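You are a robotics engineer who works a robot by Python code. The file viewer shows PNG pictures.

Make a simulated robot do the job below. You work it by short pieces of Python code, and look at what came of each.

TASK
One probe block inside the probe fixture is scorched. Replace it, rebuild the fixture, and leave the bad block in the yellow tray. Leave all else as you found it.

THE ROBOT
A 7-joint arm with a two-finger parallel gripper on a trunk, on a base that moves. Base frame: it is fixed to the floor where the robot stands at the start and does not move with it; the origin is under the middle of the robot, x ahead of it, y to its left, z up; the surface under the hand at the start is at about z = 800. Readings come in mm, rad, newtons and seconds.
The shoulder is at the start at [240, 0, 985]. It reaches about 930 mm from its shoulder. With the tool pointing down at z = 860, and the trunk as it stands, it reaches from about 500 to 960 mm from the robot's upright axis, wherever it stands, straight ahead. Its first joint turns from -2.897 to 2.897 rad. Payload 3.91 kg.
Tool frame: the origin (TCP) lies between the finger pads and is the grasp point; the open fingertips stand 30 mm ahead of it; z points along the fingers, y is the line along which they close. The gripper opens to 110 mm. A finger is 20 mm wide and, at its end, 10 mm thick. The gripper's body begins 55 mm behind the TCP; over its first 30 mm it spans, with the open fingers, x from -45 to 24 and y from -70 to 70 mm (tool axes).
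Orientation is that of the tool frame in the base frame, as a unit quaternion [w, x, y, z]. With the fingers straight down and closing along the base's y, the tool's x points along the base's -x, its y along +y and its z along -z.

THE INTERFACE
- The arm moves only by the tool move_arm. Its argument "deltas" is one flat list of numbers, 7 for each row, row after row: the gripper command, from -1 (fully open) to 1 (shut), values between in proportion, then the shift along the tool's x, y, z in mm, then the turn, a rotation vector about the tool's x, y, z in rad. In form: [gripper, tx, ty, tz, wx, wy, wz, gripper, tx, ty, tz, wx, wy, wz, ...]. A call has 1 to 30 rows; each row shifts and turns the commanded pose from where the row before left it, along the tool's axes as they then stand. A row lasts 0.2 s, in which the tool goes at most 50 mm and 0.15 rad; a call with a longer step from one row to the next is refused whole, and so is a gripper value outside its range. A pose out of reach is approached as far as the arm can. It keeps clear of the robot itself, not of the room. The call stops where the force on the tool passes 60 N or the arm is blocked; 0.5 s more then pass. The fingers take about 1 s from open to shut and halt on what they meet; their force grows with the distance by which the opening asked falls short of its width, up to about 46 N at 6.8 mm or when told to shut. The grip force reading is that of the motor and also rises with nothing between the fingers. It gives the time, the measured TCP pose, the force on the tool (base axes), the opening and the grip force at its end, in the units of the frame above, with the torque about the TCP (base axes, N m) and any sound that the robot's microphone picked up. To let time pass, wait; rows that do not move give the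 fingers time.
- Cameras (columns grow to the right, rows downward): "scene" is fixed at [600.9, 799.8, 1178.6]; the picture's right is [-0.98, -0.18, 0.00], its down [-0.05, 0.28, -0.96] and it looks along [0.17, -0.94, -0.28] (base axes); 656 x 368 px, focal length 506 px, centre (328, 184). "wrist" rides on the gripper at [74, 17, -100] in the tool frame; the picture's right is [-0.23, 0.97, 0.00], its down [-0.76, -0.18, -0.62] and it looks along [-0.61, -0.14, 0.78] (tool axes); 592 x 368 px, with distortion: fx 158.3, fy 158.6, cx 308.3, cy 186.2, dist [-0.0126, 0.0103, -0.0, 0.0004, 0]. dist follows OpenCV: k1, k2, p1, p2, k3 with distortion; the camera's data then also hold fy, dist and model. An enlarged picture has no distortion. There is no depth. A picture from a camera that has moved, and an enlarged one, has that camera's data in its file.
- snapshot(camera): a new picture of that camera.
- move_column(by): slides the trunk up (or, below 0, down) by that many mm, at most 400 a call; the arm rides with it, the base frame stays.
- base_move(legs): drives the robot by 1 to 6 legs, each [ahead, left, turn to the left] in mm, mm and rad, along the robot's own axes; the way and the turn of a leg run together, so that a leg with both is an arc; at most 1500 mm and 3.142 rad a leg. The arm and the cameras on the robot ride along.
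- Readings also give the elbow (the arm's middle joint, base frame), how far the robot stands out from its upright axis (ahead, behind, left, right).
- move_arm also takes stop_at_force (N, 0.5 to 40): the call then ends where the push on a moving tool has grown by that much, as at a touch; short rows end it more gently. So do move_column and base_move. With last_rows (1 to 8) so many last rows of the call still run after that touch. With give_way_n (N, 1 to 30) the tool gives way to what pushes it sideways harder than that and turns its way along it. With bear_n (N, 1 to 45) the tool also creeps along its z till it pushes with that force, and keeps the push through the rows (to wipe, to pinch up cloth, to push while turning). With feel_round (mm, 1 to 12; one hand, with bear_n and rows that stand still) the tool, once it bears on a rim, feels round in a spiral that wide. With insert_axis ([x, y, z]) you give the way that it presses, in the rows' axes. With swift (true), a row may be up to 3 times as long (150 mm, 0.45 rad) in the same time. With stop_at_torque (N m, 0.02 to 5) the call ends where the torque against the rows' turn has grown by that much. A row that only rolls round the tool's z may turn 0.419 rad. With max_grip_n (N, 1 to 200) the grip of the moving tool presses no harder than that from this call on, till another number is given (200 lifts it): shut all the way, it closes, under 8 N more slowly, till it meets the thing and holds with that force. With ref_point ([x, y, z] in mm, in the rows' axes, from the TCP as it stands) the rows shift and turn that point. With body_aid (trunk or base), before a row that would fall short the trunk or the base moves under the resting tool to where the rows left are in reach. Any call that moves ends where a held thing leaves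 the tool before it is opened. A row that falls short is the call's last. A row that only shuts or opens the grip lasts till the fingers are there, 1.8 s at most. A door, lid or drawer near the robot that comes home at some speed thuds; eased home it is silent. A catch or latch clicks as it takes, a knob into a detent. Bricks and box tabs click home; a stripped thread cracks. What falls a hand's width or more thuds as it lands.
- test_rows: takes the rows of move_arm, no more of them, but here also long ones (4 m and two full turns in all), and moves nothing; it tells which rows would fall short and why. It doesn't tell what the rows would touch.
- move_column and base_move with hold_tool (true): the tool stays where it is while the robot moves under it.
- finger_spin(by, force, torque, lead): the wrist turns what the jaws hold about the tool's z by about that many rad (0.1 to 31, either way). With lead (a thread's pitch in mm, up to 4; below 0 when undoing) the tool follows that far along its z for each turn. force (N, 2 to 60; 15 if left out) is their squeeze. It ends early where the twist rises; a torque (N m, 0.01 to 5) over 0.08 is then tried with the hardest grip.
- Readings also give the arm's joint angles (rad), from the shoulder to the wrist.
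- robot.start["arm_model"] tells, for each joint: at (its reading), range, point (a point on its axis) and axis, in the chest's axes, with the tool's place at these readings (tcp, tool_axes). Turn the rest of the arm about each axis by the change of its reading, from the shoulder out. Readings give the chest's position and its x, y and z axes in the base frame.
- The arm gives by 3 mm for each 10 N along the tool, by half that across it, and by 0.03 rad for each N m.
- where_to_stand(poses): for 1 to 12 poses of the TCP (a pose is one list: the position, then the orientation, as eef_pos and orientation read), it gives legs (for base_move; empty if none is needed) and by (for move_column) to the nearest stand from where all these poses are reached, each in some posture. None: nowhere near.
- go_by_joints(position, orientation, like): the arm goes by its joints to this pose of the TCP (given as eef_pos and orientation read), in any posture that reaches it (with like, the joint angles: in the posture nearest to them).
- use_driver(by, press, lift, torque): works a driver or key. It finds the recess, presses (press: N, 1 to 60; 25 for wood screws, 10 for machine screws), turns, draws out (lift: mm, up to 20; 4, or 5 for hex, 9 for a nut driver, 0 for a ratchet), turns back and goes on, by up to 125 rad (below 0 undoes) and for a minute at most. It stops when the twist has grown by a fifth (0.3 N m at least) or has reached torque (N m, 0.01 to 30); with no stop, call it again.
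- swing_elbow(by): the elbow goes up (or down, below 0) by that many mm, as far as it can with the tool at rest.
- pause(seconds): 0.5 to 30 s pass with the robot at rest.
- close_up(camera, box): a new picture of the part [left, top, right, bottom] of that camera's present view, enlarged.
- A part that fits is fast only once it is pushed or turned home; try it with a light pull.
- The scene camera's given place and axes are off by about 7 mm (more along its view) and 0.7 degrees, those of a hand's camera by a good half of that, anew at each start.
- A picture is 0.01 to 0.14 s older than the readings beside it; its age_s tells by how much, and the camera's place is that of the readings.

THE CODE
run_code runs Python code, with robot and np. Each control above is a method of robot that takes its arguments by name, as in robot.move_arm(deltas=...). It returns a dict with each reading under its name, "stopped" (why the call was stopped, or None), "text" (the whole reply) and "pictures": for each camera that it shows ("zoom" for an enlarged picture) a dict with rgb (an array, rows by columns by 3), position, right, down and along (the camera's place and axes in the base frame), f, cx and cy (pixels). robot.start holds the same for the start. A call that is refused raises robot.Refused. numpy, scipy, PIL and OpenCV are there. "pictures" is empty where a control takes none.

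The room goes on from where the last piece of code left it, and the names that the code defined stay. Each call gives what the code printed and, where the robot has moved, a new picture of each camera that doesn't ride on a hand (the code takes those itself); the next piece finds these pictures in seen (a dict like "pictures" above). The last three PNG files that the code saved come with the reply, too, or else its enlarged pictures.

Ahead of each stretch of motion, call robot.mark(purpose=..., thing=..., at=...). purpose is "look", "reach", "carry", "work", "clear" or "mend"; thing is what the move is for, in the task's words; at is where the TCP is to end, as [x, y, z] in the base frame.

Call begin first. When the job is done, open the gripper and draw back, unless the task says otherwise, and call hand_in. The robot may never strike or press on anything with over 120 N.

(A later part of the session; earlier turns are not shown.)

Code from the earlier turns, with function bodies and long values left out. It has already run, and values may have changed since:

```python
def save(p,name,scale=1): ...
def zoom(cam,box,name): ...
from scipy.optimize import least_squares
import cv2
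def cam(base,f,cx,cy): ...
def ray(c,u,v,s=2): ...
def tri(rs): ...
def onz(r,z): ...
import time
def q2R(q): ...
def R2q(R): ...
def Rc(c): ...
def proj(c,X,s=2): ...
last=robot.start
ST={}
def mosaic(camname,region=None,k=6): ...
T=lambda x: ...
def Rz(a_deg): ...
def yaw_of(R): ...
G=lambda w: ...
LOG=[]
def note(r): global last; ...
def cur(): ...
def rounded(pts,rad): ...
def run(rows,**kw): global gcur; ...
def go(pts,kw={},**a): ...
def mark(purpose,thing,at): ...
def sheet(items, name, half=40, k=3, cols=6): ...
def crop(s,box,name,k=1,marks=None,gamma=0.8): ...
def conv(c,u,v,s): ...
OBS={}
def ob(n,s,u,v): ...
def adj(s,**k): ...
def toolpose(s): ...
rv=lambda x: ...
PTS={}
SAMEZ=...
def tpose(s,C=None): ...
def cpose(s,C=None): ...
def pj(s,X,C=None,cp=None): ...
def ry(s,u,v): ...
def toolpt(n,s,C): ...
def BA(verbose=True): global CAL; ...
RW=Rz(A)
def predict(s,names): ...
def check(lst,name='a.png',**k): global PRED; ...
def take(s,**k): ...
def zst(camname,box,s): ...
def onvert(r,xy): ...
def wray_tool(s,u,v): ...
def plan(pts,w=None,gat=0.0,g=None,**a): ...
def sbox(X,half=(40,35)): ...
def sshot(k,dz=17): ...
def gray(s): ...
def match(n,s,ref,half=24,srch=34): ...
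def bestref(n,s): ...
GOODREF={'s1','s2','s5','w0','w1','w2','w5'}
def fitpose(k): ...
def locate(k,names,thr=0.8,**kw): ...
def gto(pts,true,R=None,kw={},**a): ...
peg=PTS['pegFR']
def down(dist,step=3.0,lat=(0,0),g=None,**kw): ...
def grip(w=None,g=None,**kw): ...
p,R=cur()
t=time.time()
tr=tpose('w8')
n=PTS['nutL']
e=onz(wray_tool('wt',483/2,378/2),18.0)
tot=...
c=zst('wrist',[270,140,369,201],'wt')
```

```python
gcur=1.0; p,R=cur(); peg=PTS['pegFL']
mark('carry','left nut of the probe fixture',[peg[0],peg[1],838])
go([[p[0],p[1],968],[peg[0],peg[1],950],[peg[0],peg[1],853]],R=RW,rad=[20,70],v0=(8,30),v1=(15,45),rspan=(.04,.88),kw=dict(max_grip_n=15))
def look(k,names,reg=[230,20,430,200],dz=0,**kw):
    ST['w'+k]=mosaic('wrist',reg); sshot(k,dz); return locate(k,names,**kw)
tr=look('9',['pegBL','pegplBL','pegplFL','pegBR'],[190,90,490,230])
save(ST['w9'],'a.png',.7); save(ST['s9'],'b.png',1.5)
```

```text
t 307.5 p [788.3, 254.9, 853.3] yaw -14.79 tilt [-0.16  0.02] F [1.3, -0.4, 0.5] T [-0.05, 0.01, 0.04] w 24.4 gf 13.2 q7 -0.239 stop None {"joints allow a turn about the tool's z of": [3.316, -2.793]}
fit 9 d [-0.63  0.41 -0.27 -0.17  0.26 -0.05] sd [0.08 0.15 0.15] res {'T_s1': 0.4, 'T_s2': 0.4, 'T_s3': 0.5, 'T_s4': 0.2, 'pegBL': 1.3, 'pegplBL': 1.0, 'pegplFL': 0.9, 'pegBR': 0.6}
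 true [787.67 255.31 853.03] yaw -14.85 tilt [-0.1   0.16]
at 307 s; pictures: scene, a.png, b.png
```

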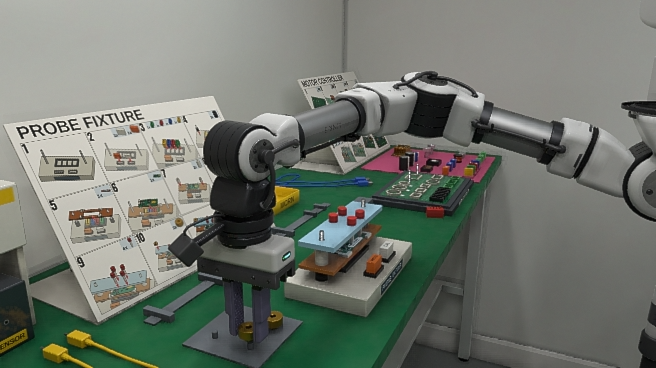

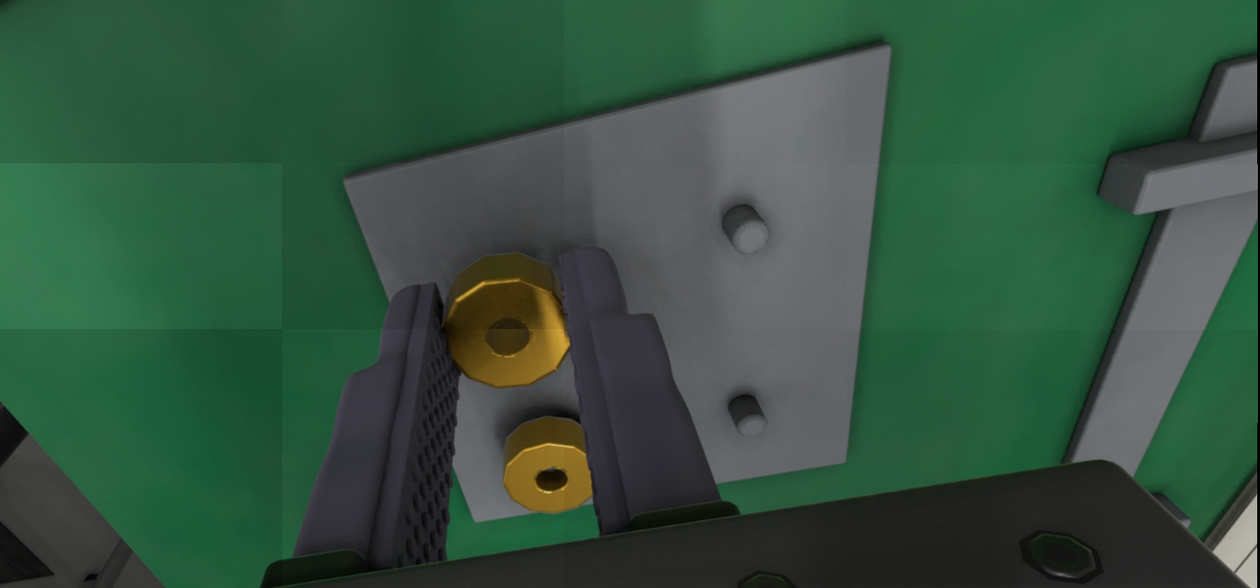

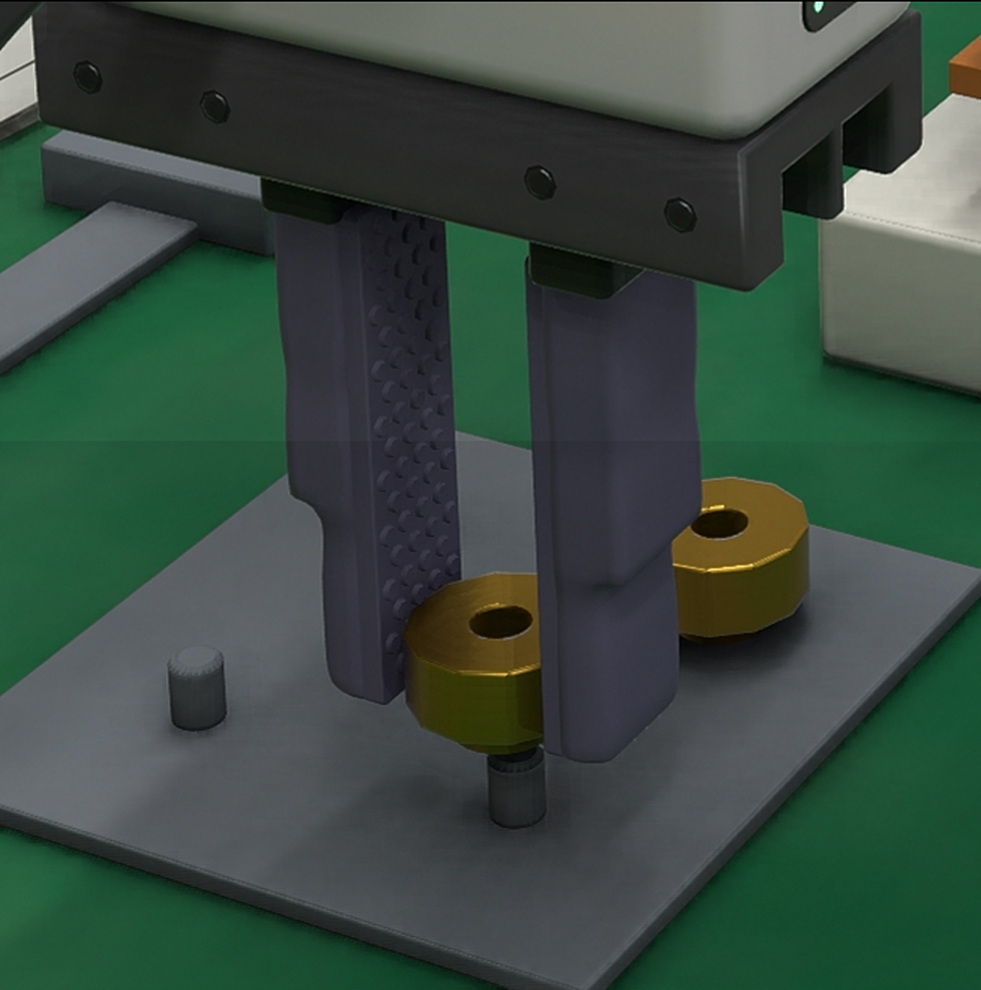

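```python
X,e=tri([ry('w9',507.5/.7,337.5/.7),ry('s9',501/1.5,621/1.5)]); print(X,e,tr[1].T@(X-tr[0]))
bot=X+tr[1][:,2]*16; off=peg-bot; print(off)
def insert(off,dist,first=2.5,step=2.5,F=4,**kw):
    """sideways by off while sinking 'first', then straight down"""
    p,R=cur(); n=int(np.ceil((dist-first)/step))
    rows=[[gcur,*(R.T@np.array([off[0]*.7,off[1]*.7,-first/2])),0,0,0],[gcur,*(R.T@np.array([off[0]*.3,off[1]*.3,-first/2])),0,0,0]]+[[gcur,*(R.T@np.array([0,0,-(dist-first)/n])),0,0,0]]*n
    return run(rows,stop_at_force=F,**kw)
r=insert(off,bot[2]-803.15+1.0)
c=zst('scene',sbox(cur()[0]-[0,0,20],(35,20)),'st'); save(c,'a.png')
```

```text
[787.7  255.54 834.77] [0.25, 0.25] [ 0.19  0.01 18.26]
[-0.87 -0.92 -5.27]
t 309.1 p [786.2, 254.5, 849.8] yaw -14.79 tilt [-0.16  0.02] F [-0.4, 0.4, 0.2] T [0.02, 0.02, -0.02] w 24.4 gf 13.3 q7 -0.23 stop stopped in row 6: the force on the tool changed by as much as was asked; the commanded pose now lies on the row's line, as far along as the tool got {"joints allow a turn about the tool's z of": [3.316, -2.793], 'stopped in row 6': "the force on the tool changed by as much as was asked; the commanded pose now lies on the row's line, as far along as the tool got"}
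at 309 s; pictures: scene, a.png
```

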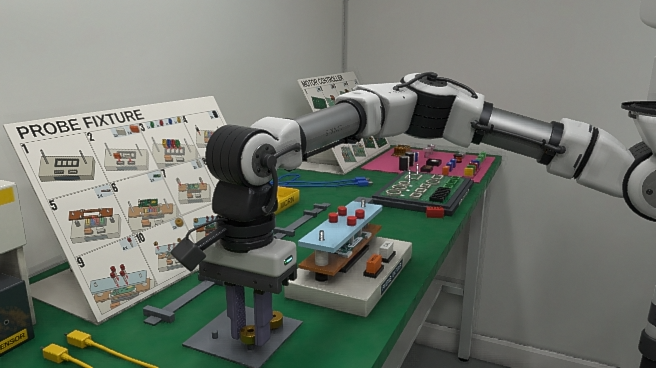

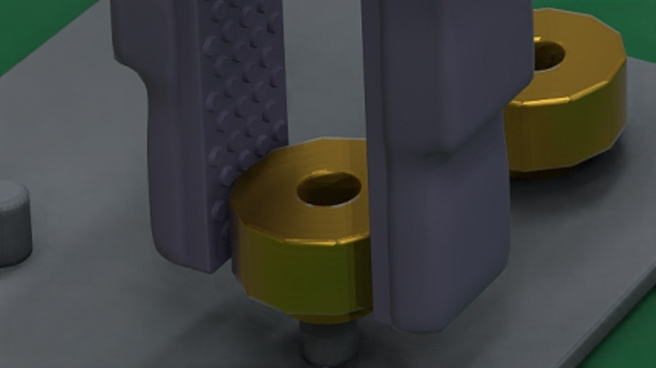

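```python
tr=look('10',['pegBL','pegplBL','pegplFL','pegBR'],[190,90,490,230])
crop('w10',[560,320,900,600],'a.png',3); crop('s10',[220,350,470,600],'b.png',4)
print(pj('s10',peg),pj('s10',peg-[0,0,10]))
```

```text
fit 10 d [-0.71  0.84 -1.59 -0.    2.81 -0.06] sd [0.08 0.14 0.15] res {'T_s1': 0.4, 'T_s2': 0.3, 'T_s3': 0.6, 'T_s4': 0.4, 'pegBL': 1.0, 'pegplBL': 0.8, 'pegplFL': 0.8, 'pegBR': 0.4}
 true [785.49 255.34 848.21] yaw -14.82 tilt [-0.07  0.14]
[332.34 488.71] [334.13 530.16]
at 309 s; pictures: a.png, b.png
```

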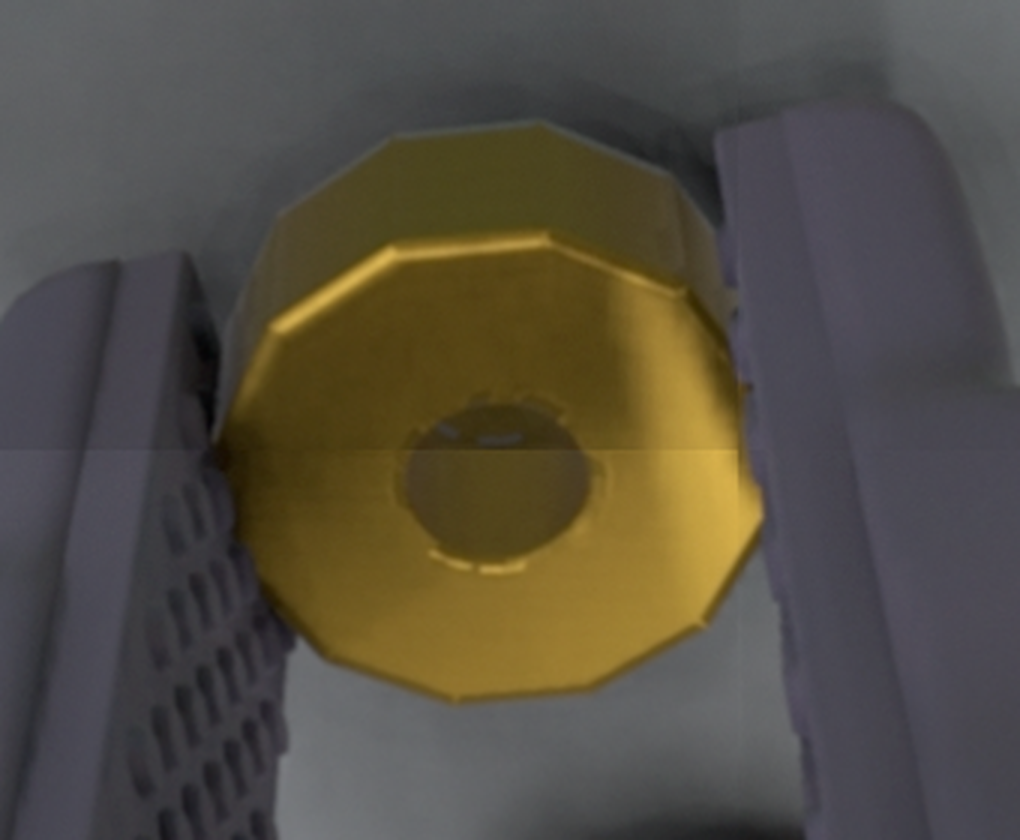

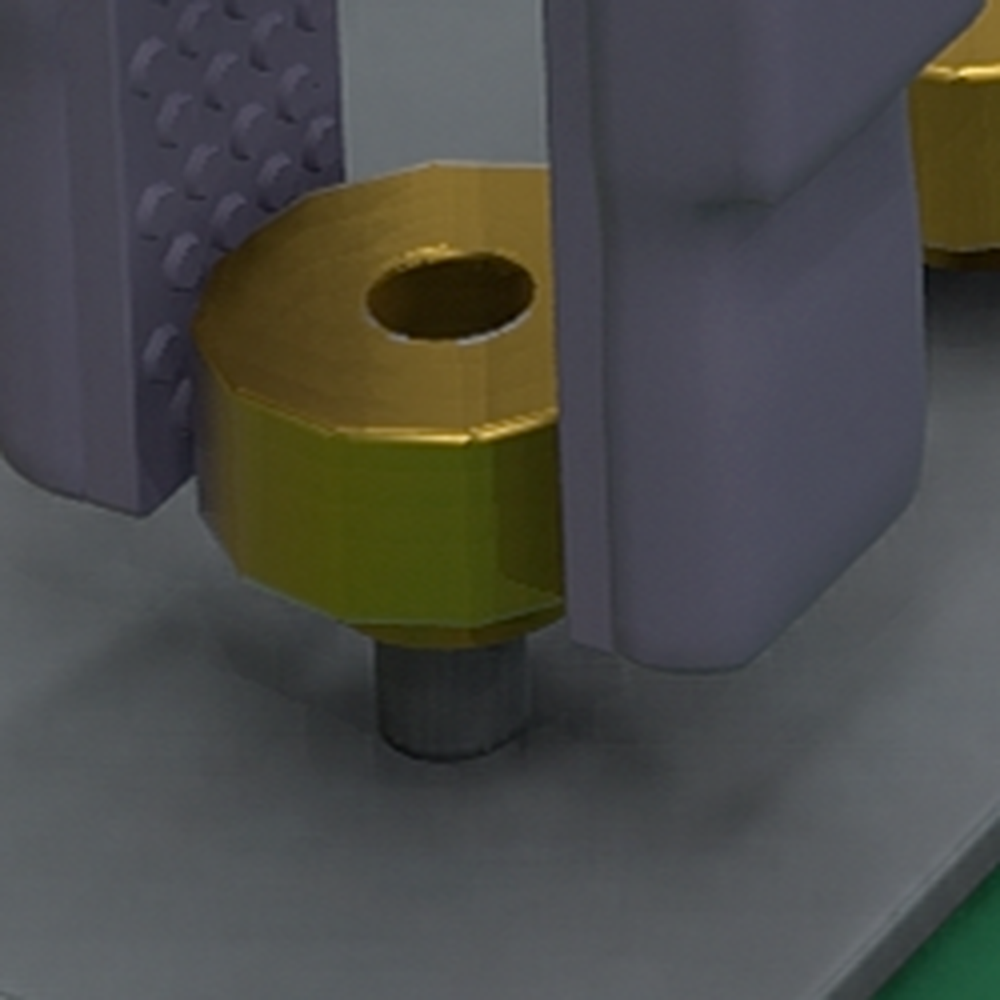

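```python
X,e=tri([ry('w10',560+497/3,320+483/3),ry('s10',220+451/4,350+297/4)]); print(X,e,tr[1].T@(X-tr[0]),peg)
mark('carry','left nut of the probe fixture',[peg[0],peg[1],838])
r=run([[gcur,0,0,0,0,0,0]]*3,bear_n=6,feel_round=2.5,max_grip_n=30); print(r['text'][-500:])
c=zst('scene',sbox(cur()[0]-[0,0,20],(35,20)),'st'); save(c,'a.png')
```

```text
[785.6  255.53 829.72] [0.22, 0.22] [ 0.17  0.1  18.49] [786.8  254.67 813.49]
t 313.3 p [788.3, 254.3, 838.7] yaw -14.86 tilt [ 0.16 -0.02] F [0.6, 0.3, 0.8] T [-0.01, -0.01, 0.02] w 24.3 gf 26.2 q7 -0.23 stop stopped in row 3: it sank and bears again, or is held from two sides; the commanded pose is now the measured one {'mean force': [-0.3, -0.28, 4.01], "joints allow a turn about the tool's z of": [3.316, -2.793], 'the tool went since the first touch': [1.6, -1.1, -9.9], 'stopped in row 3': 'it sank and bears again, or is held from two sides; the commanded pose is now the measured one'}
1, -0.23]
elbow: [587.0, -47.2, 1071.1]
joints allow a turn about the tool's z of: [3.316, -2.793]
the tool went since the first touch: [1.6, -1.1, -9.9]
trunk travel left (down, up): [-501.0, 181.0]
robot x, y, heading: [-4.0, -0.6, 0.0]
stands out: [847.0, 340.0, 348.0, 340.0]
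chest position: [140.0, -0.0, 986.5]
chest axes: [[1.0, 0.0, 0.0001], [0.0, 1.0, 0.0], [-0.0001, 0.0, 1.0]]
stopped in row 3: it sank and bears again, or is held from two sides; the commanded pose is now the measured one
at 313 s; pictures: scene, a.png
```

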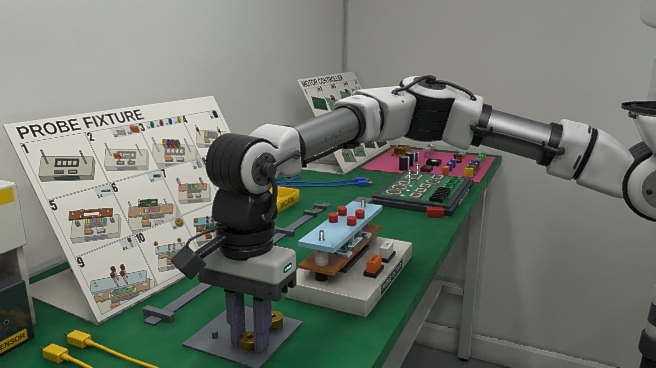

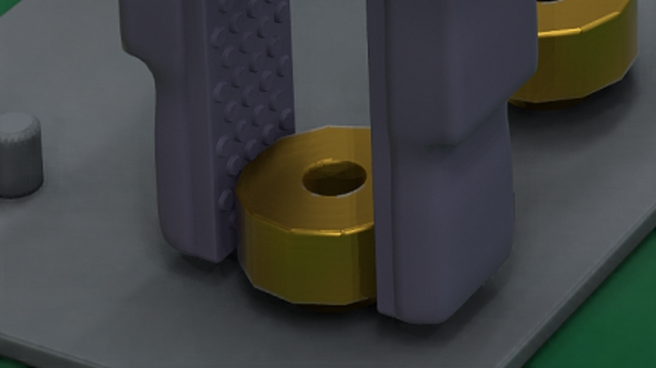

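```python
_note=note
def note(r):
    global last
    last=r; LOG.append({k:v for k,v in r.items() if k!='pictures'}); R=q2R(r['orientation'])
    ex={k:r[k] for k in r if k in('mean force','fingers rolled','strokes','the tool went since the first touch') or 'sound' in k or 'heard' in k or 'micro' in k}
    known=('stopped','t','eef_pos','orientation','ft_force','ft_torque','width','grasp_force','joint angles','elbow','trunk travel left (down, up)','robot x, y, heading','stands out','chest position','chest axes','text','pictures')
    ex.update({k:r[k] for k in r if k not in known and not k.startswith('joints allow') and not k.startswith('stopped in')})
    print('t',r['t'],'p',r['eef_pos'],'yaw %.2f'%yaw_of(R),'tilt',np.round(np.degrees(R[:2,2]),2),'F',r['ft_force'],'w',r['width'],'gf',r['grasp_force'],'stop',r['stopped'],ex if ex else ''); return r
p,R=cur(); n=PTS['pinFR']
mark('clear','left nut of the probe fixture',[p[0],p[1],p[2]+30])
grip(38)
mark('reach','red pin of the probe fixture',[n[0],n[1],926])
go([[p[0],p[1],965],[n[0],n[1],965],[n[0],n[1],941.5]],R=RW,w=22,gat=.4,rad=[70,22],v0=(12,60),v1=(10,50))
tr=look('11',['pinFR','pinBR','pinFL','pinBL'],[230,20,430,200],half=72,srch=25)
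print(n-tr[0]); save(ST['w11'],'a.png',.7)
```

```text
t 314.1 p [787.0, 253.3, 838.7] yaw -14.86 tilt [ 0.16 -0.02] F [0.1, 0.9, -1.1] w 38.3 gf 0.0 stop None {'mean force': [-0.08, 0.18, 0.71]}
t 317.4 p [681.6, -1.7, 940.6] yaw -14.79 tilt [-0.05  0.25] F [0.4, -0.8, 0.3] w 22.3 gf 0.0 stop None 
not matched [('pinFR', 0.63), ('pinBR', None), ('pinFL', 0.76)]
fit 11 d [ 0.68 -1.42  0.21  0.02 -0.97 -0.15] sd [0.11 0.18 0.17] res {'T_s1': 0.3, 'T_s2': 0.0, 'T_s3': 0.3, 'T_s4': 0.2, 'pinBL': 0.3}
 true [682.28  -3.12 940.81] yaw -14.79 tilt [0.05 0.28]
[ -1.64  -1.48 -34.78]
at 317 s; pictures: scene, a.png
```

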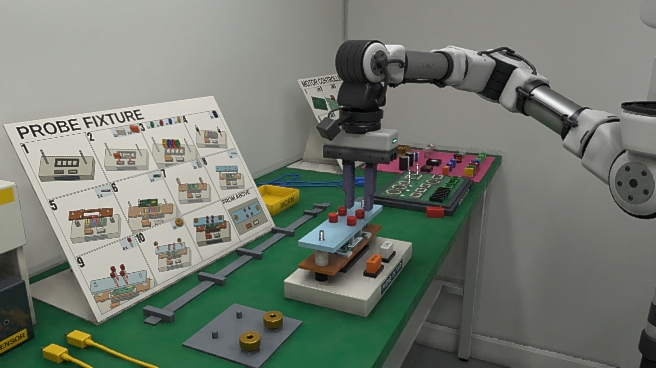

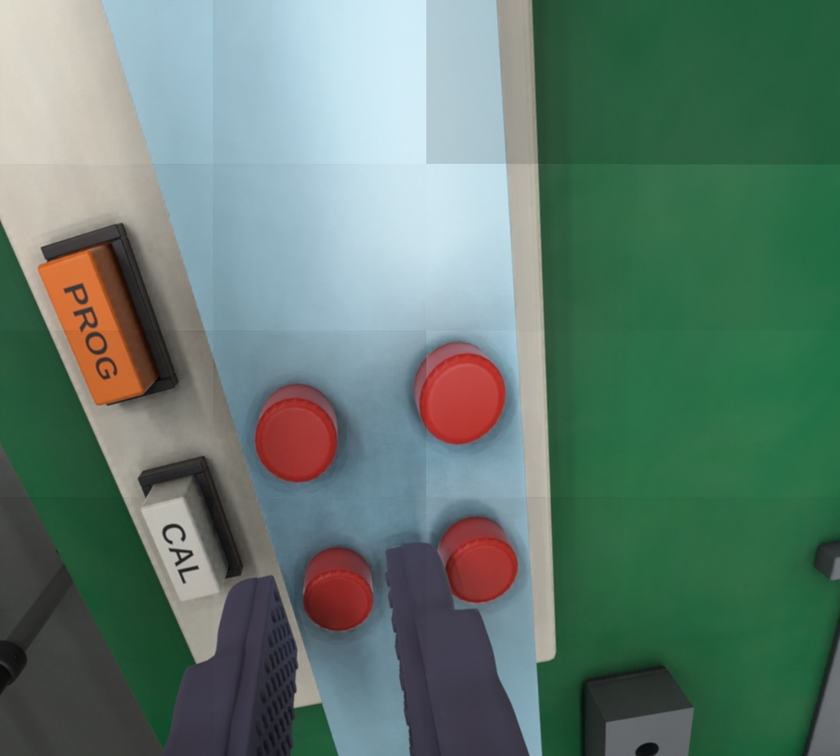

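```python
from scipy.ndimage import map_coordinates
def circ(c,r,n=48): 
    a=np.linspace(0,2*np.pi,n,endpoint=False); return np.array(c)+r*np.c_[np.cos(a),np.sin(a),0*a]
def redness(a): a=a.astype(np.float32); return (a[...,0]-a[...,1])/(a.sum(-1)+30)
def silfit(s,P3,score,thr,srch=22,okout=None):
    """image shift (and growth) that lays the outline of the convex shape P3 on the picture"""
    uv=pj(s,P3).astype(np.float32); h=cv2.convexHull(uv)[:,0].astype(float); cen=h.mean(0)
    hh=np.r_[h,h[:1]]; L=np.r_[0,np.cumsum(np.linalg.norm(np.diff(hh,axis=0),axis=1))]; t=np.linspace(0,L[-1],120,endpoint=False)
    f=lambda t:np.c_[np.interp(t%L[-1],L,hh[:,0]),np.interp(t%L[-1],L,hh[:,1])]
    Q=f(t); tg=f(t+2)-f(t-2); N=np.c_[tg[:,1],-tg[:,0]]; N/=np.linalg.norm(N,axis=1)[:,None]; N*=np.sign(((Q-cen)*N).sum(1))[:,None]
    x=np.zeros(3); rgb=ST[s]['rgb']
    for sr in(srch,8,5):
        k=np.arange(-sr,sr+.01,.5); A_=[];b_=[]
        Z=Q[:,None]+x[:2]+N[:,None]*(k[None,:,None]+x[2])
        col=np.stack([map_coordinates(rgb[...,c],[Z[...,1]-.5,Z[...,0]-.5],order=1,output=np.float32) for c in range(3)],-1); sc_=score(col)
        for i in range(len(Q)):
            j=np.where((sc_[i,:-1]>=thr)&(sc_[i,1:]<thr))[0]
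            if len(j)==0: continue
            j=j[np.argmin(abs(k[j]))]
            if okout is not None and not okout(col[i,min(j+6,len(k)-1)]): continue
            A_.append([*N[i],1]); b_.append(k[j]+.5*(sc_[i,j]-thr)/(sc_[i,j]-sc_[i,j+1]))
        if len(b_)<25: return None
        A_=np.array(A_);b_=np.array(b_)
        so=least_squares(lambda y:np.r_[A_@y-b_,(y[2]+x[2])*.7],np.zeros(3),loss='cauchy',f_scale=1.0 if sr<10 else 3); x+=so.x
    return x,len(b_),float(np.median(abs(so.fun)))
def pinshape(X,r=7.8): X=np.array(X); return np.r_[circ(X,r-1.1),circ(X-[0,0,1.1],r),circ(X-[0,0,12],r)]
def pinobs(s,n):
    m=silfit(s,pinshape(PTS[n]),redness,0.06,okout=lambda c:c.sum()>200 or c[2]>c[0]*1.35)
    print(' ',n,m)
    if m and m[2]<1.0: OBS[(n,s)]=pj(s,PTS[n])+m[0][:2]
for n in['pinFR','pinBR','pinFL','pinBL']: pinobs('w11',n)
tr=fitpose('11'); print(PTS['pinFR']-tr[0])
crop('w11',[300,440,800,940],'a.png',1.6,marks=np.concatenate([pj('w11',pinshape(PTS[n])) for n in['pinFR','pinBR','pinFL','pinBL']]))
```

```text
pinFR (array([3.27, 5.31, 1.21]), 119, 0.26986063615761124)
  pinBR (array([2.83, 5.41, 1.4 ]), 118, 0.43022470286710657)
  pinFL (array([2.59, 7.11, 1.36]), 119, 0.27342259319567186)
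  pinBL (array([3.13, 7.05, 1.46]), 120, 0.24821533403131438)
fit 11 d [ 0.64 -0.37  0.34  0.96 -1.66 -0.48] sd [0.07 0.14 0.16] res {'T_s1': 0.6, 'T_s2': 0.3, 'T_s3': 0.6, 'T_s4': 0.3, 'pinBL': 0.4, 'pinFR': 0.4, 'pinBR': 0.5, 'pinFL': 1.5}
 true [682.24  -2.07 940.94] yaw -14.81 tilt [0.09 0.33]
[ -1.6   -2.52 -34.91]
at 317 s; pictures: a.png
```

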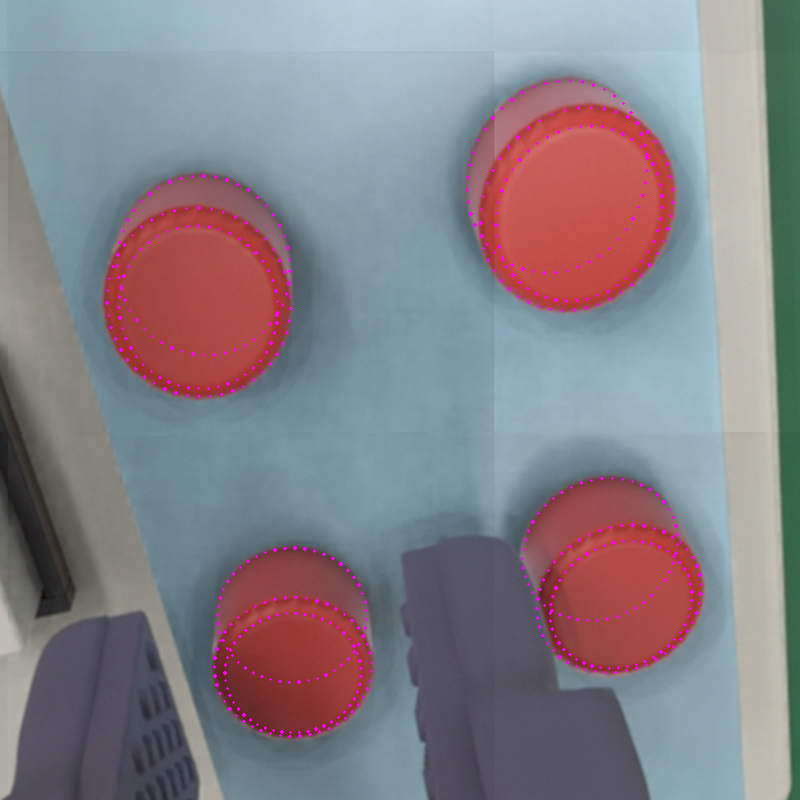

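```python
def pinshape(X,r=8.0): X=np.array(X); return np.r_[circ(X,r-1.1),circ(X-[0,0,1.1],r),circ(X-[0,0,12],r)]
CMD=[np.array([681.94,-3.6,941.5]),RW.copy()]
def reading(): return np.array(last['eef_pos'],float),q2R(last['orientation'])
def cur(): return CMD[0].copy(),CMD[1].copy()
def sync(): CMD[0],CMD[1]=reading()
def run(rows,**kw):
    global gcur
    assert len(rows)<=30,len(rows)
    r=robot.move_arm(deltas=[float(x) for row in rows for x in row],**kw); note(r)
    p,R=cur(); chain=[(p,R)]
    for row in rows:
        p=p+R@np.array(row[1:4]); R=R@rv(np.array(row[4:7])); chain.append((p,R))
    gcur=float(rows[-1][0]); st=r['stopped'] or ''
    if "on the row's line" in st:
        P_=np.array([c[0] for c in chain]); x=reading()[0]; best=None
        for i in range(len(rows)):
            d=P_[i+1]-P_[i]; t=np.clip((x-P_[i])@d/max(d@d,1e-9),0,1); y=P_[i]+t*d
            if best is None or np.linalg.norm(y-x)<best[0]: best=(np.linalg.norm(y-x),y,chain[i+1][1])
        CMD[0],CMD[1]=best[1],best[2]
    elif st or 'bear_n' in kw or 'give_way_n' in kw: sync()
    else: CMD[0],CMD[1]=p,R
    if np.linalg.norm(CMD[0]-reading()[0])>3.5: print('  !! cmd',CMD[0])
    return r
ERR=[]
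def aim(tr,gain=0.45):
    e=tr[0]-CMD[0]; ERR.append(e); print(' e',e); return -gain*e
n=PTS['pinFR']; c=aim(tr)
go([[n[0]+c[0],n[1]+c[1],936],[n[0]+c[0],n[1]+c[1],926.2]],R=RW,v=45,rad=4)
grip(g=1,max_grip_n=20)
def held_pin():
    c=zst('wrist',[270,140,369,201],'wt'); return c
mark('carry','red pin of the probe fixture',[*PTS['hole3'][:2],872])
p,R=cur()
r=down(-12,3,stop_at_force=12)
save(held_pin(),'a.png'); c=zst('scene',sbox(cur()[0]-[0,0,30],(45,28)),'st'); save(c,'b.png',1.5)
```

```text
e [ 0.3   1.53 -0.56]
t 318.2 p [679.4, -5.5, 924.7] yaw -14.79 tilt [-0.12  0.34] F [-0.3, 0.2, -0.3] w 22.3 gf 0.0 stop None 
t 319.3 p [679.4, -5.5, 924.7] yaw -14.79 tilt [-0.12  0.34] F [0.6, 0.5, 0.3] w 14.8 gf 17.8 stop None {'mean force': [0.22, 0.0, -0.14]}
t 320.5 p [679.3, -5.0, 937.0] yaw -14.79 tilt [-0.12  0.34] F [0.3, 0.2, 0.6] w 14.8 gf 17.4 stop None
at 321 s; pictures: scene, a.png, b.png
```

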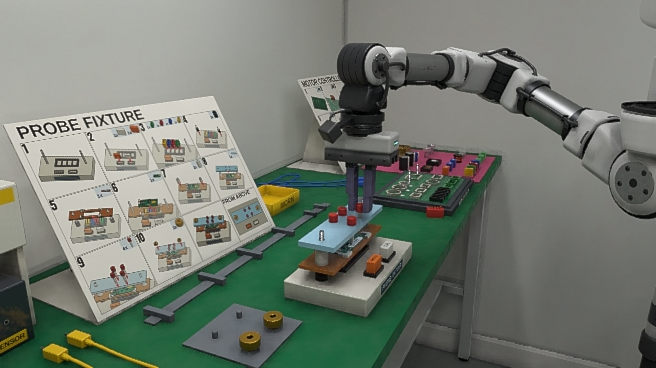

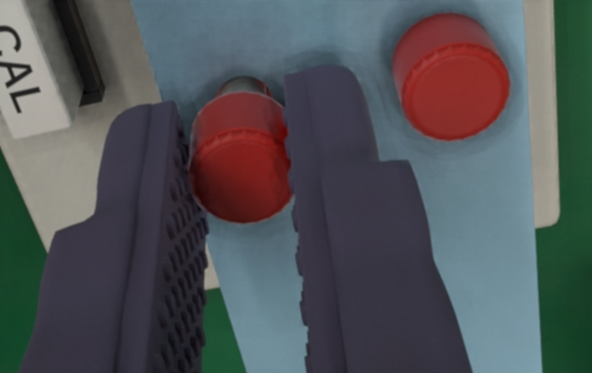

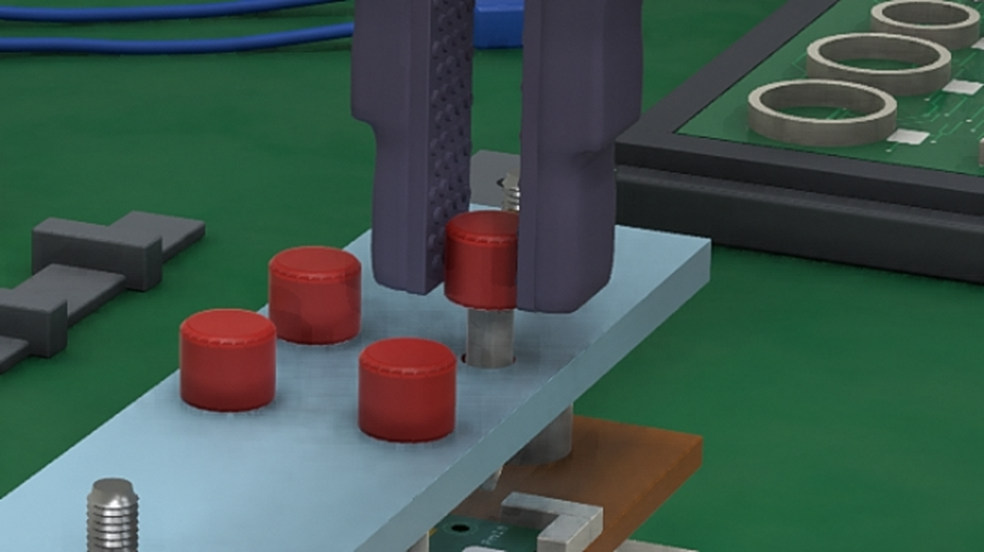

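```python
p,R=cur(); h=PTS['hole3']
go([[p[0],p[1],1000],[h[0],h[1],1000],[h[0],h[1],906]],R=RW,rad=[28,70],v0=(26,70),v1=(12,50))
tr=look('12',['hole0','hole1','hole2','hole3','holdFR','holdBR','holdBL','holdFL'],[200,0,460,220],dz=-15)
save(ST['w12'],'a.png',.8); save(ST['s12'],'b.png',1.5)
```

```text
t 323.9 p [707.9, -296.3, 905.1] yaw -14.79 tilt [-0.05  0.25] F [-0.2, 0.2, 0.5] w 14.8 gf 17.5 stop None 
not matched [('hole0', None), ('hole1', 0.74), ('hole3', 0.65), ('holdFR', None), ('holdBR', 0.62), ('holdBL', None), ('holdFL', None)]
fit 12 d [ 0.39 -1.35 -0.58 -0.2  -0.2  -0.05] sd [0.14 0.21 0.21] res {'T_s1': 0.1, 'T_s2': 0.2, 'T_s3': 0.1, 'T_s4': 0.3, 'hole2': 0.2}
 true [ 708.29 -297.65  904.52] yaw -14.87 tilt [0.05 0.29]
at 324 s; pictures: scene, a.png, b.png
```

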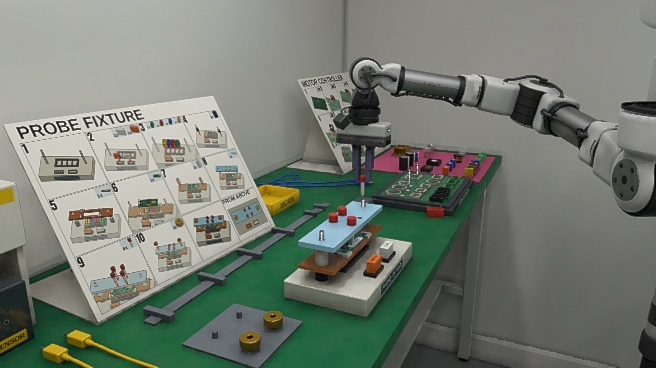

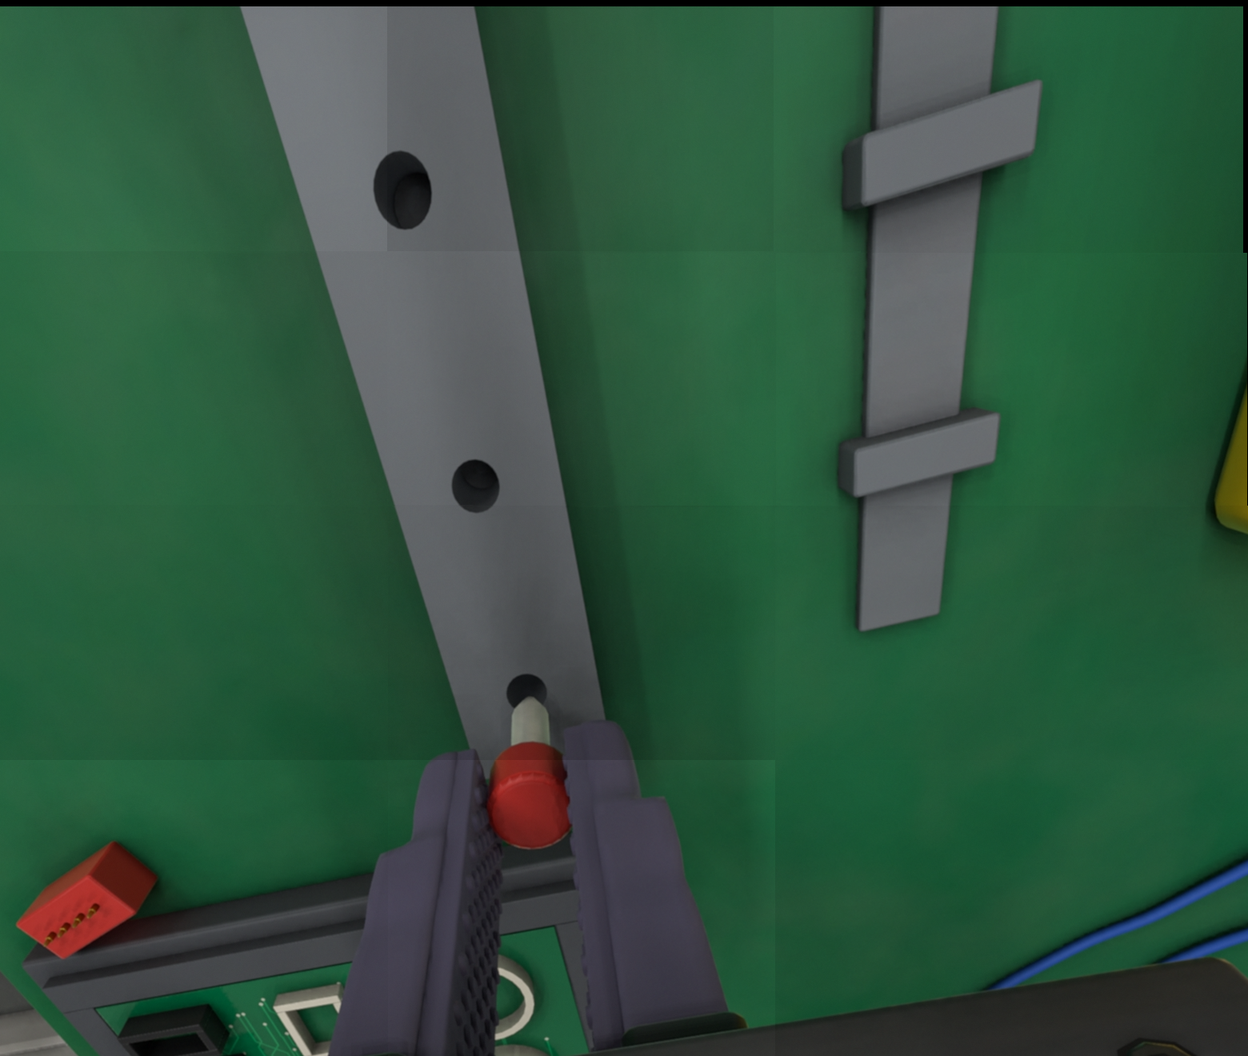

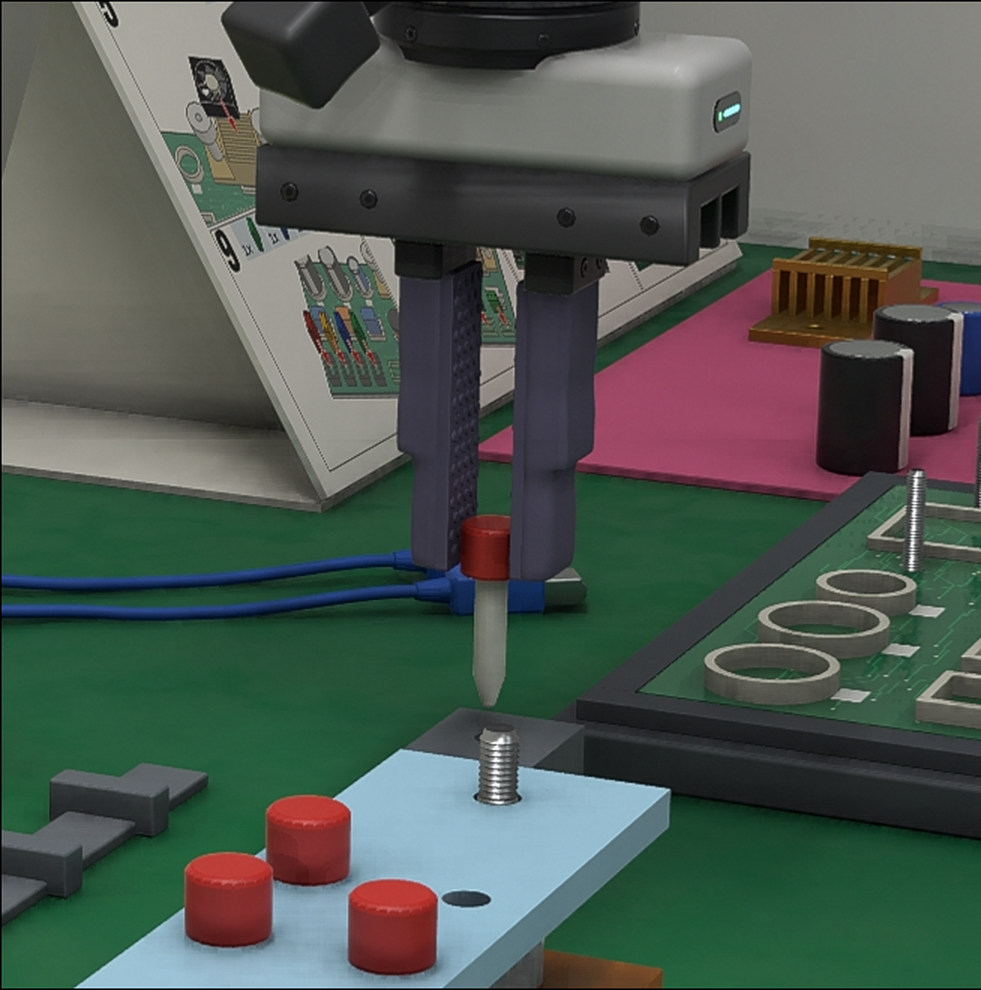

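```python
dark=lambda a:-a.mean(-1)
def holeobs(s,n,r=4.5,thr=None,srch=22):
    uv=pj(s,PTS[n]); c=ST[s]; H,W=c['rgb'].shape[:2]
    if not(30<uv[0]<W-30 and 30<uv[1]<H-30): return
    o=pj(s,circ(PTS[n],r*1.9)); i=pj(s,circ(PTS[n],r*.5)); gg=c['rgb'].mean(-1)
    f=lambda q:np.median(map_coordinates(gg,[q[:,1],q[:,0]],order=1))
    m=silfit(s,circ(PTS[n],r),dark,-(f(o)*.7+f(i)*.3),srch=srch); print(' ',n,m)
    if m and m[2]<1.0: OBS[(n,s)]=uv+m[0][:2]
for n in('hole1','hole2','hole3'): holeobs('w12',n)
for n,(u,v) in dict(bar5a=(863,137),bar5b=(861,207),bar5c=(1035,151),bar5d=(1042,81),bar6a=(856,452),bar6b=(855,497),bar6c=(995,460),bar6d=(1000,414),spA=(19,924),spB=(63,957),spC=(134,914),spD=(89,877)).items(): ob(n,'w12',u/.8,v/.8)
for n,(u,v) in dict(bar6a=(154,801),bar6d=(50,781),bar6b=(169,789)).items(): pass
tr=fitpose('12')
X,e=tri([ry('w12',530/.8,696/.8),ry('s12',489/1.5,707/1.5)]); print(X,e,tr[1].T@(X-tr[0]),PTS['hole3'])
sheet([(s,n,*uv) for (n,s),uv in OBS.items() if s=='w12'],'a.png')
crop('w0',[340,390,700,640],'b.png',3); crop('s0',[1930,400,2100,560],'c.png',5)
```

```text
hole1 (array([1.75, 2.45, 2.81]), 120, 0.24180789861973703)
  hole2 (array([1.7 , 1.43, 2.1 ]), 120, 0.07828124789380464)
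  hole3 (array([1.87, 0.81, 2.03]), 83, 0.07646553836867323)
fit 12 d [ 0.33 -1.02 -0.5  -0.05 -0.    0.54] sd [0.11 0.17 0.18] res {'T_s1': 0.1, 'T_s2': 0.3, 'T_s3': 0.2, 'T_s4': 0.1, 'hole2': 0.3, 'hole1': 0.7, 'hole3': 0.7, 'bar5a': 0.7, 'bar5b': 903.8, 'bar5c': 1083.6, 'bar5d': 1158.9, 'bar6a': 651.6, 'bar6b': 610.6, 'bar6c': 774.1, 'bar6d': 814.9, 'spA': 613.9, 'spB': 569.6, 'spC': 470.5, 'spD': 518.9}
 true [ 708.23 -297.32  904.6 ] yaw -14.84 tilt [0.04 0.3 ]
[ 708.6  -295.53  838.56] [0.5, 0.5] [ 1.47 -0.04 66.05] [ 707.04 -297.64  830.47]
at 324 s; pictures: a.png, b.png, c.png
```

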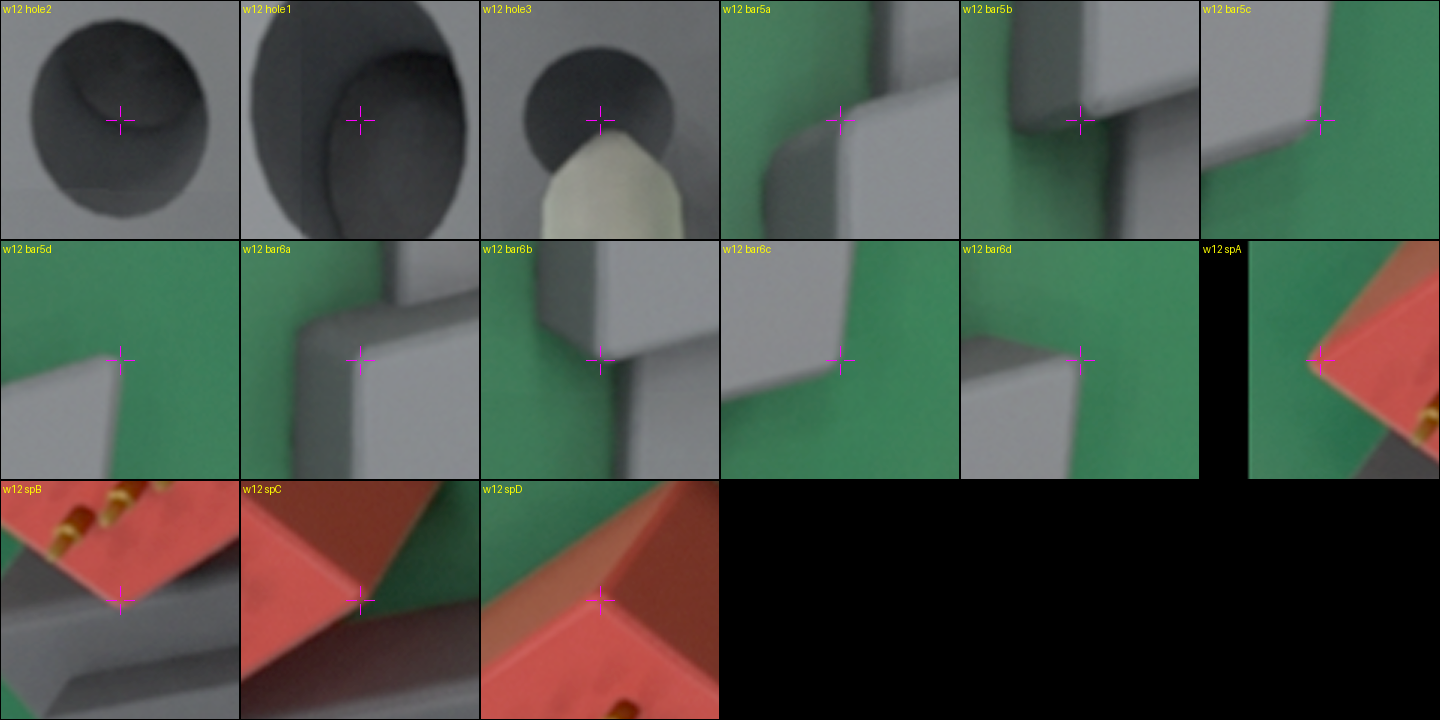

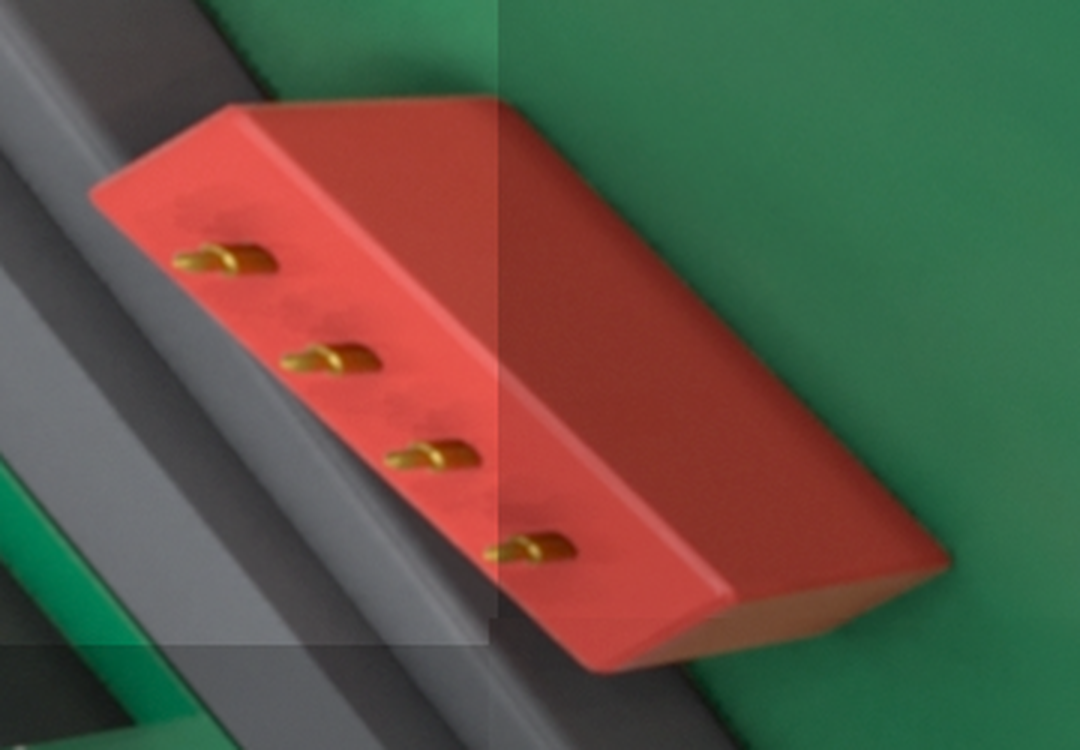

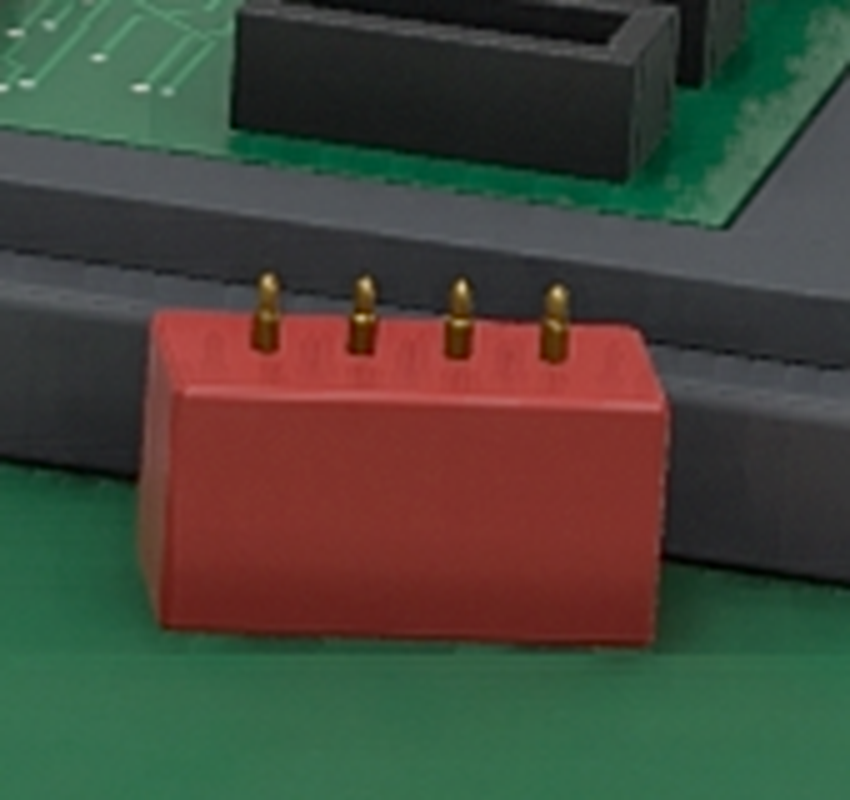

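```python
adj('w12',spA=(-4,.7),spB=(0,2.3),spC=(1,0),spD=(0,-1.3),bar6a=(-1,-2),bar5a=(0,-2.5),bar6d=(.7,-1),bar5d=(.7,-2))
for n,(u,v) in dict(spA=(235,103),spB=(88,195),spC=(600,678),spD=(738,597)).items(): ob(n,'w0',340+u/3,390+v/3)
for n,(u,v) in dict(spD=(172,392),spA=(670,407),spB=(640,327),spC=(153,312)).items(): ob(n,'s0',1930+u/5,400+v/5)
SAMEZ.append(['spA','spB','spC','spD']); SAMEZ[6]+=['bar5b','bar5c','bar5d','bar6a','bar6b','bar6c','bar6d']
GOODREF|={'w12','s12'}
BA(False)
for n in PTS:
    if n[:2] in('sp','ba','ho'): print(n,PTS[n])
tr=tpose('w12'); h=PTS['hole3']
X,e=tri([ry('w12',530/.8,696/.8),ry('s12',489/1.5,707/1.5)]); print(X,e,tr[1].T@(X-tr[0]))
def offset(tr,X,h,gain=0.45):
    """sideways shift of the command that brings the held point X over h"""
    e=tr[0]-CMD[0]; ERR.append(e); o=(np.array(h)-X+(1-gain)*e)[:2]; print(' e',e,'seen',(np.array(h)-X),'shift',o); return o
o=offset(tr,X,h)
r=insert(o,X[2]-800+1,first=5,step=4.5,F=6)
c=zst('scene',sbox(cur()[0]-[0,0,10],(45,28)),'st'); save(c,'a.png'); save(held_pin(),'b.png')
```

```text
res pegplBR s0 [-2.   -0.35]
  res T_s4 w1 [-2.21  2.06]
  res F++ w1 [ 2.54 -0.15]
  res F-+ s1 [-0.8  -1.89]
  res F+- w2 [ 2.6  -0.89]
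cost 41.218901849775804 317
m [-3.39 -2.46  4.71  8.06 -4.82  4.89] [0.32 0.12 1.06 1.23 1.18 1.07]
s [ -6.75 -15.1    2.83   4.97   5.39  -3.39] [1.24 1.68 1.52 1.01 1.46 0.86]
g [ 23.65 -64.24  25.18  45.87   9.71   0.87  29.79]
d 0 [-0.06  1.34  0.57  0.4  -0.01 -0.92]
d 1 [ 0.09  0.38 -0.43  0.04 -1.04  4.33]
d 10 [-0.73  0.49 -1.31 -0.05  1.7  -0.05]
d 11 [ 0.74 -0.24  0.43  0.34 -0.81 -0.26]
d 12 [ 0.27 -0.62 -0.5   0.09  0.05  0.19]
d 2 [-0.38  0.24  1.05  0.   -0.48 -0.5 ]
d 5 [ 0.3   0.15 -1.37 -0.29 -0.44  0.28]
d 6 [ 0.77 -0.92 -0.2   0.84  0.49  0.11]
d 7 [ 0.07  0.91  0.26 -0.49  0.07 -0.86]
d 8 [-0.01 -1.75  0.81 -0.07  0.53 -0.8 ]
d 9 [-0.62  0.04 -0.   -0.11 -0.15 -0.11]
bar3a [ 825.84 -123.02  812.12]
bar3b [ 823.66 -132.27  812.05]
bar5a [ 804.62 -240.76  812.09]
holdBL [ 763.19 -152.36  830.49]
holdBR [ 718.26 -321.09  830.49]
holdFL [ 730.62 -143.45  830.49]
holdFR [ 685.45 -311.86  830.49]
hole0 [ 741.71 -167.24  830.49]
hole1 [ 730.13 -210.53  830.5 ]
hole2 [ 718.58 -253.89  830.49]
hole3 [ 707.04 -297.26  830.48]
bar5b [ 802.12 -250.18  812.09]
bar5c [ 831.12 -257.42  812.09]
bar5d [ 833.23 -248.53  812.09]
bar6a [ 791.88 -289.12  812.09]
bar6b [ 789.69 -298.24  812.09]
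bar6c [ 818.16 -305.39  812.09]
bar6d [ 820.38 -296.77  812.09]
spA [ 527.81 -292.62  819.23]
spB [ 529.4  -310.02  819.33]
spC [ 564.83 -307.02  819.39]
spD [ 563.17 -289.87  819.24]
[ 708.57 -295.05  838.79] [0.48, 0.48] [ 1.56 -0.04 65.83]
 e [ 1.13  0.72 -1.4 ] seen [-1.53 -2.21 -8.31] shift [-0.92 -1.81]
t 326.7 p [706.4, -298.6, 870.0] yaw -14.79 tilt [-0.05  0.25] F [0.0, -0.3, 0.5] w 14.8 gf 17.5 stop stopped in row 10: the force on the tool changed by as much as was asked; the commanded pose now lies on the row's line, as far along as the tool got
at 327 s; pictures: scene, a.png, b.png
```

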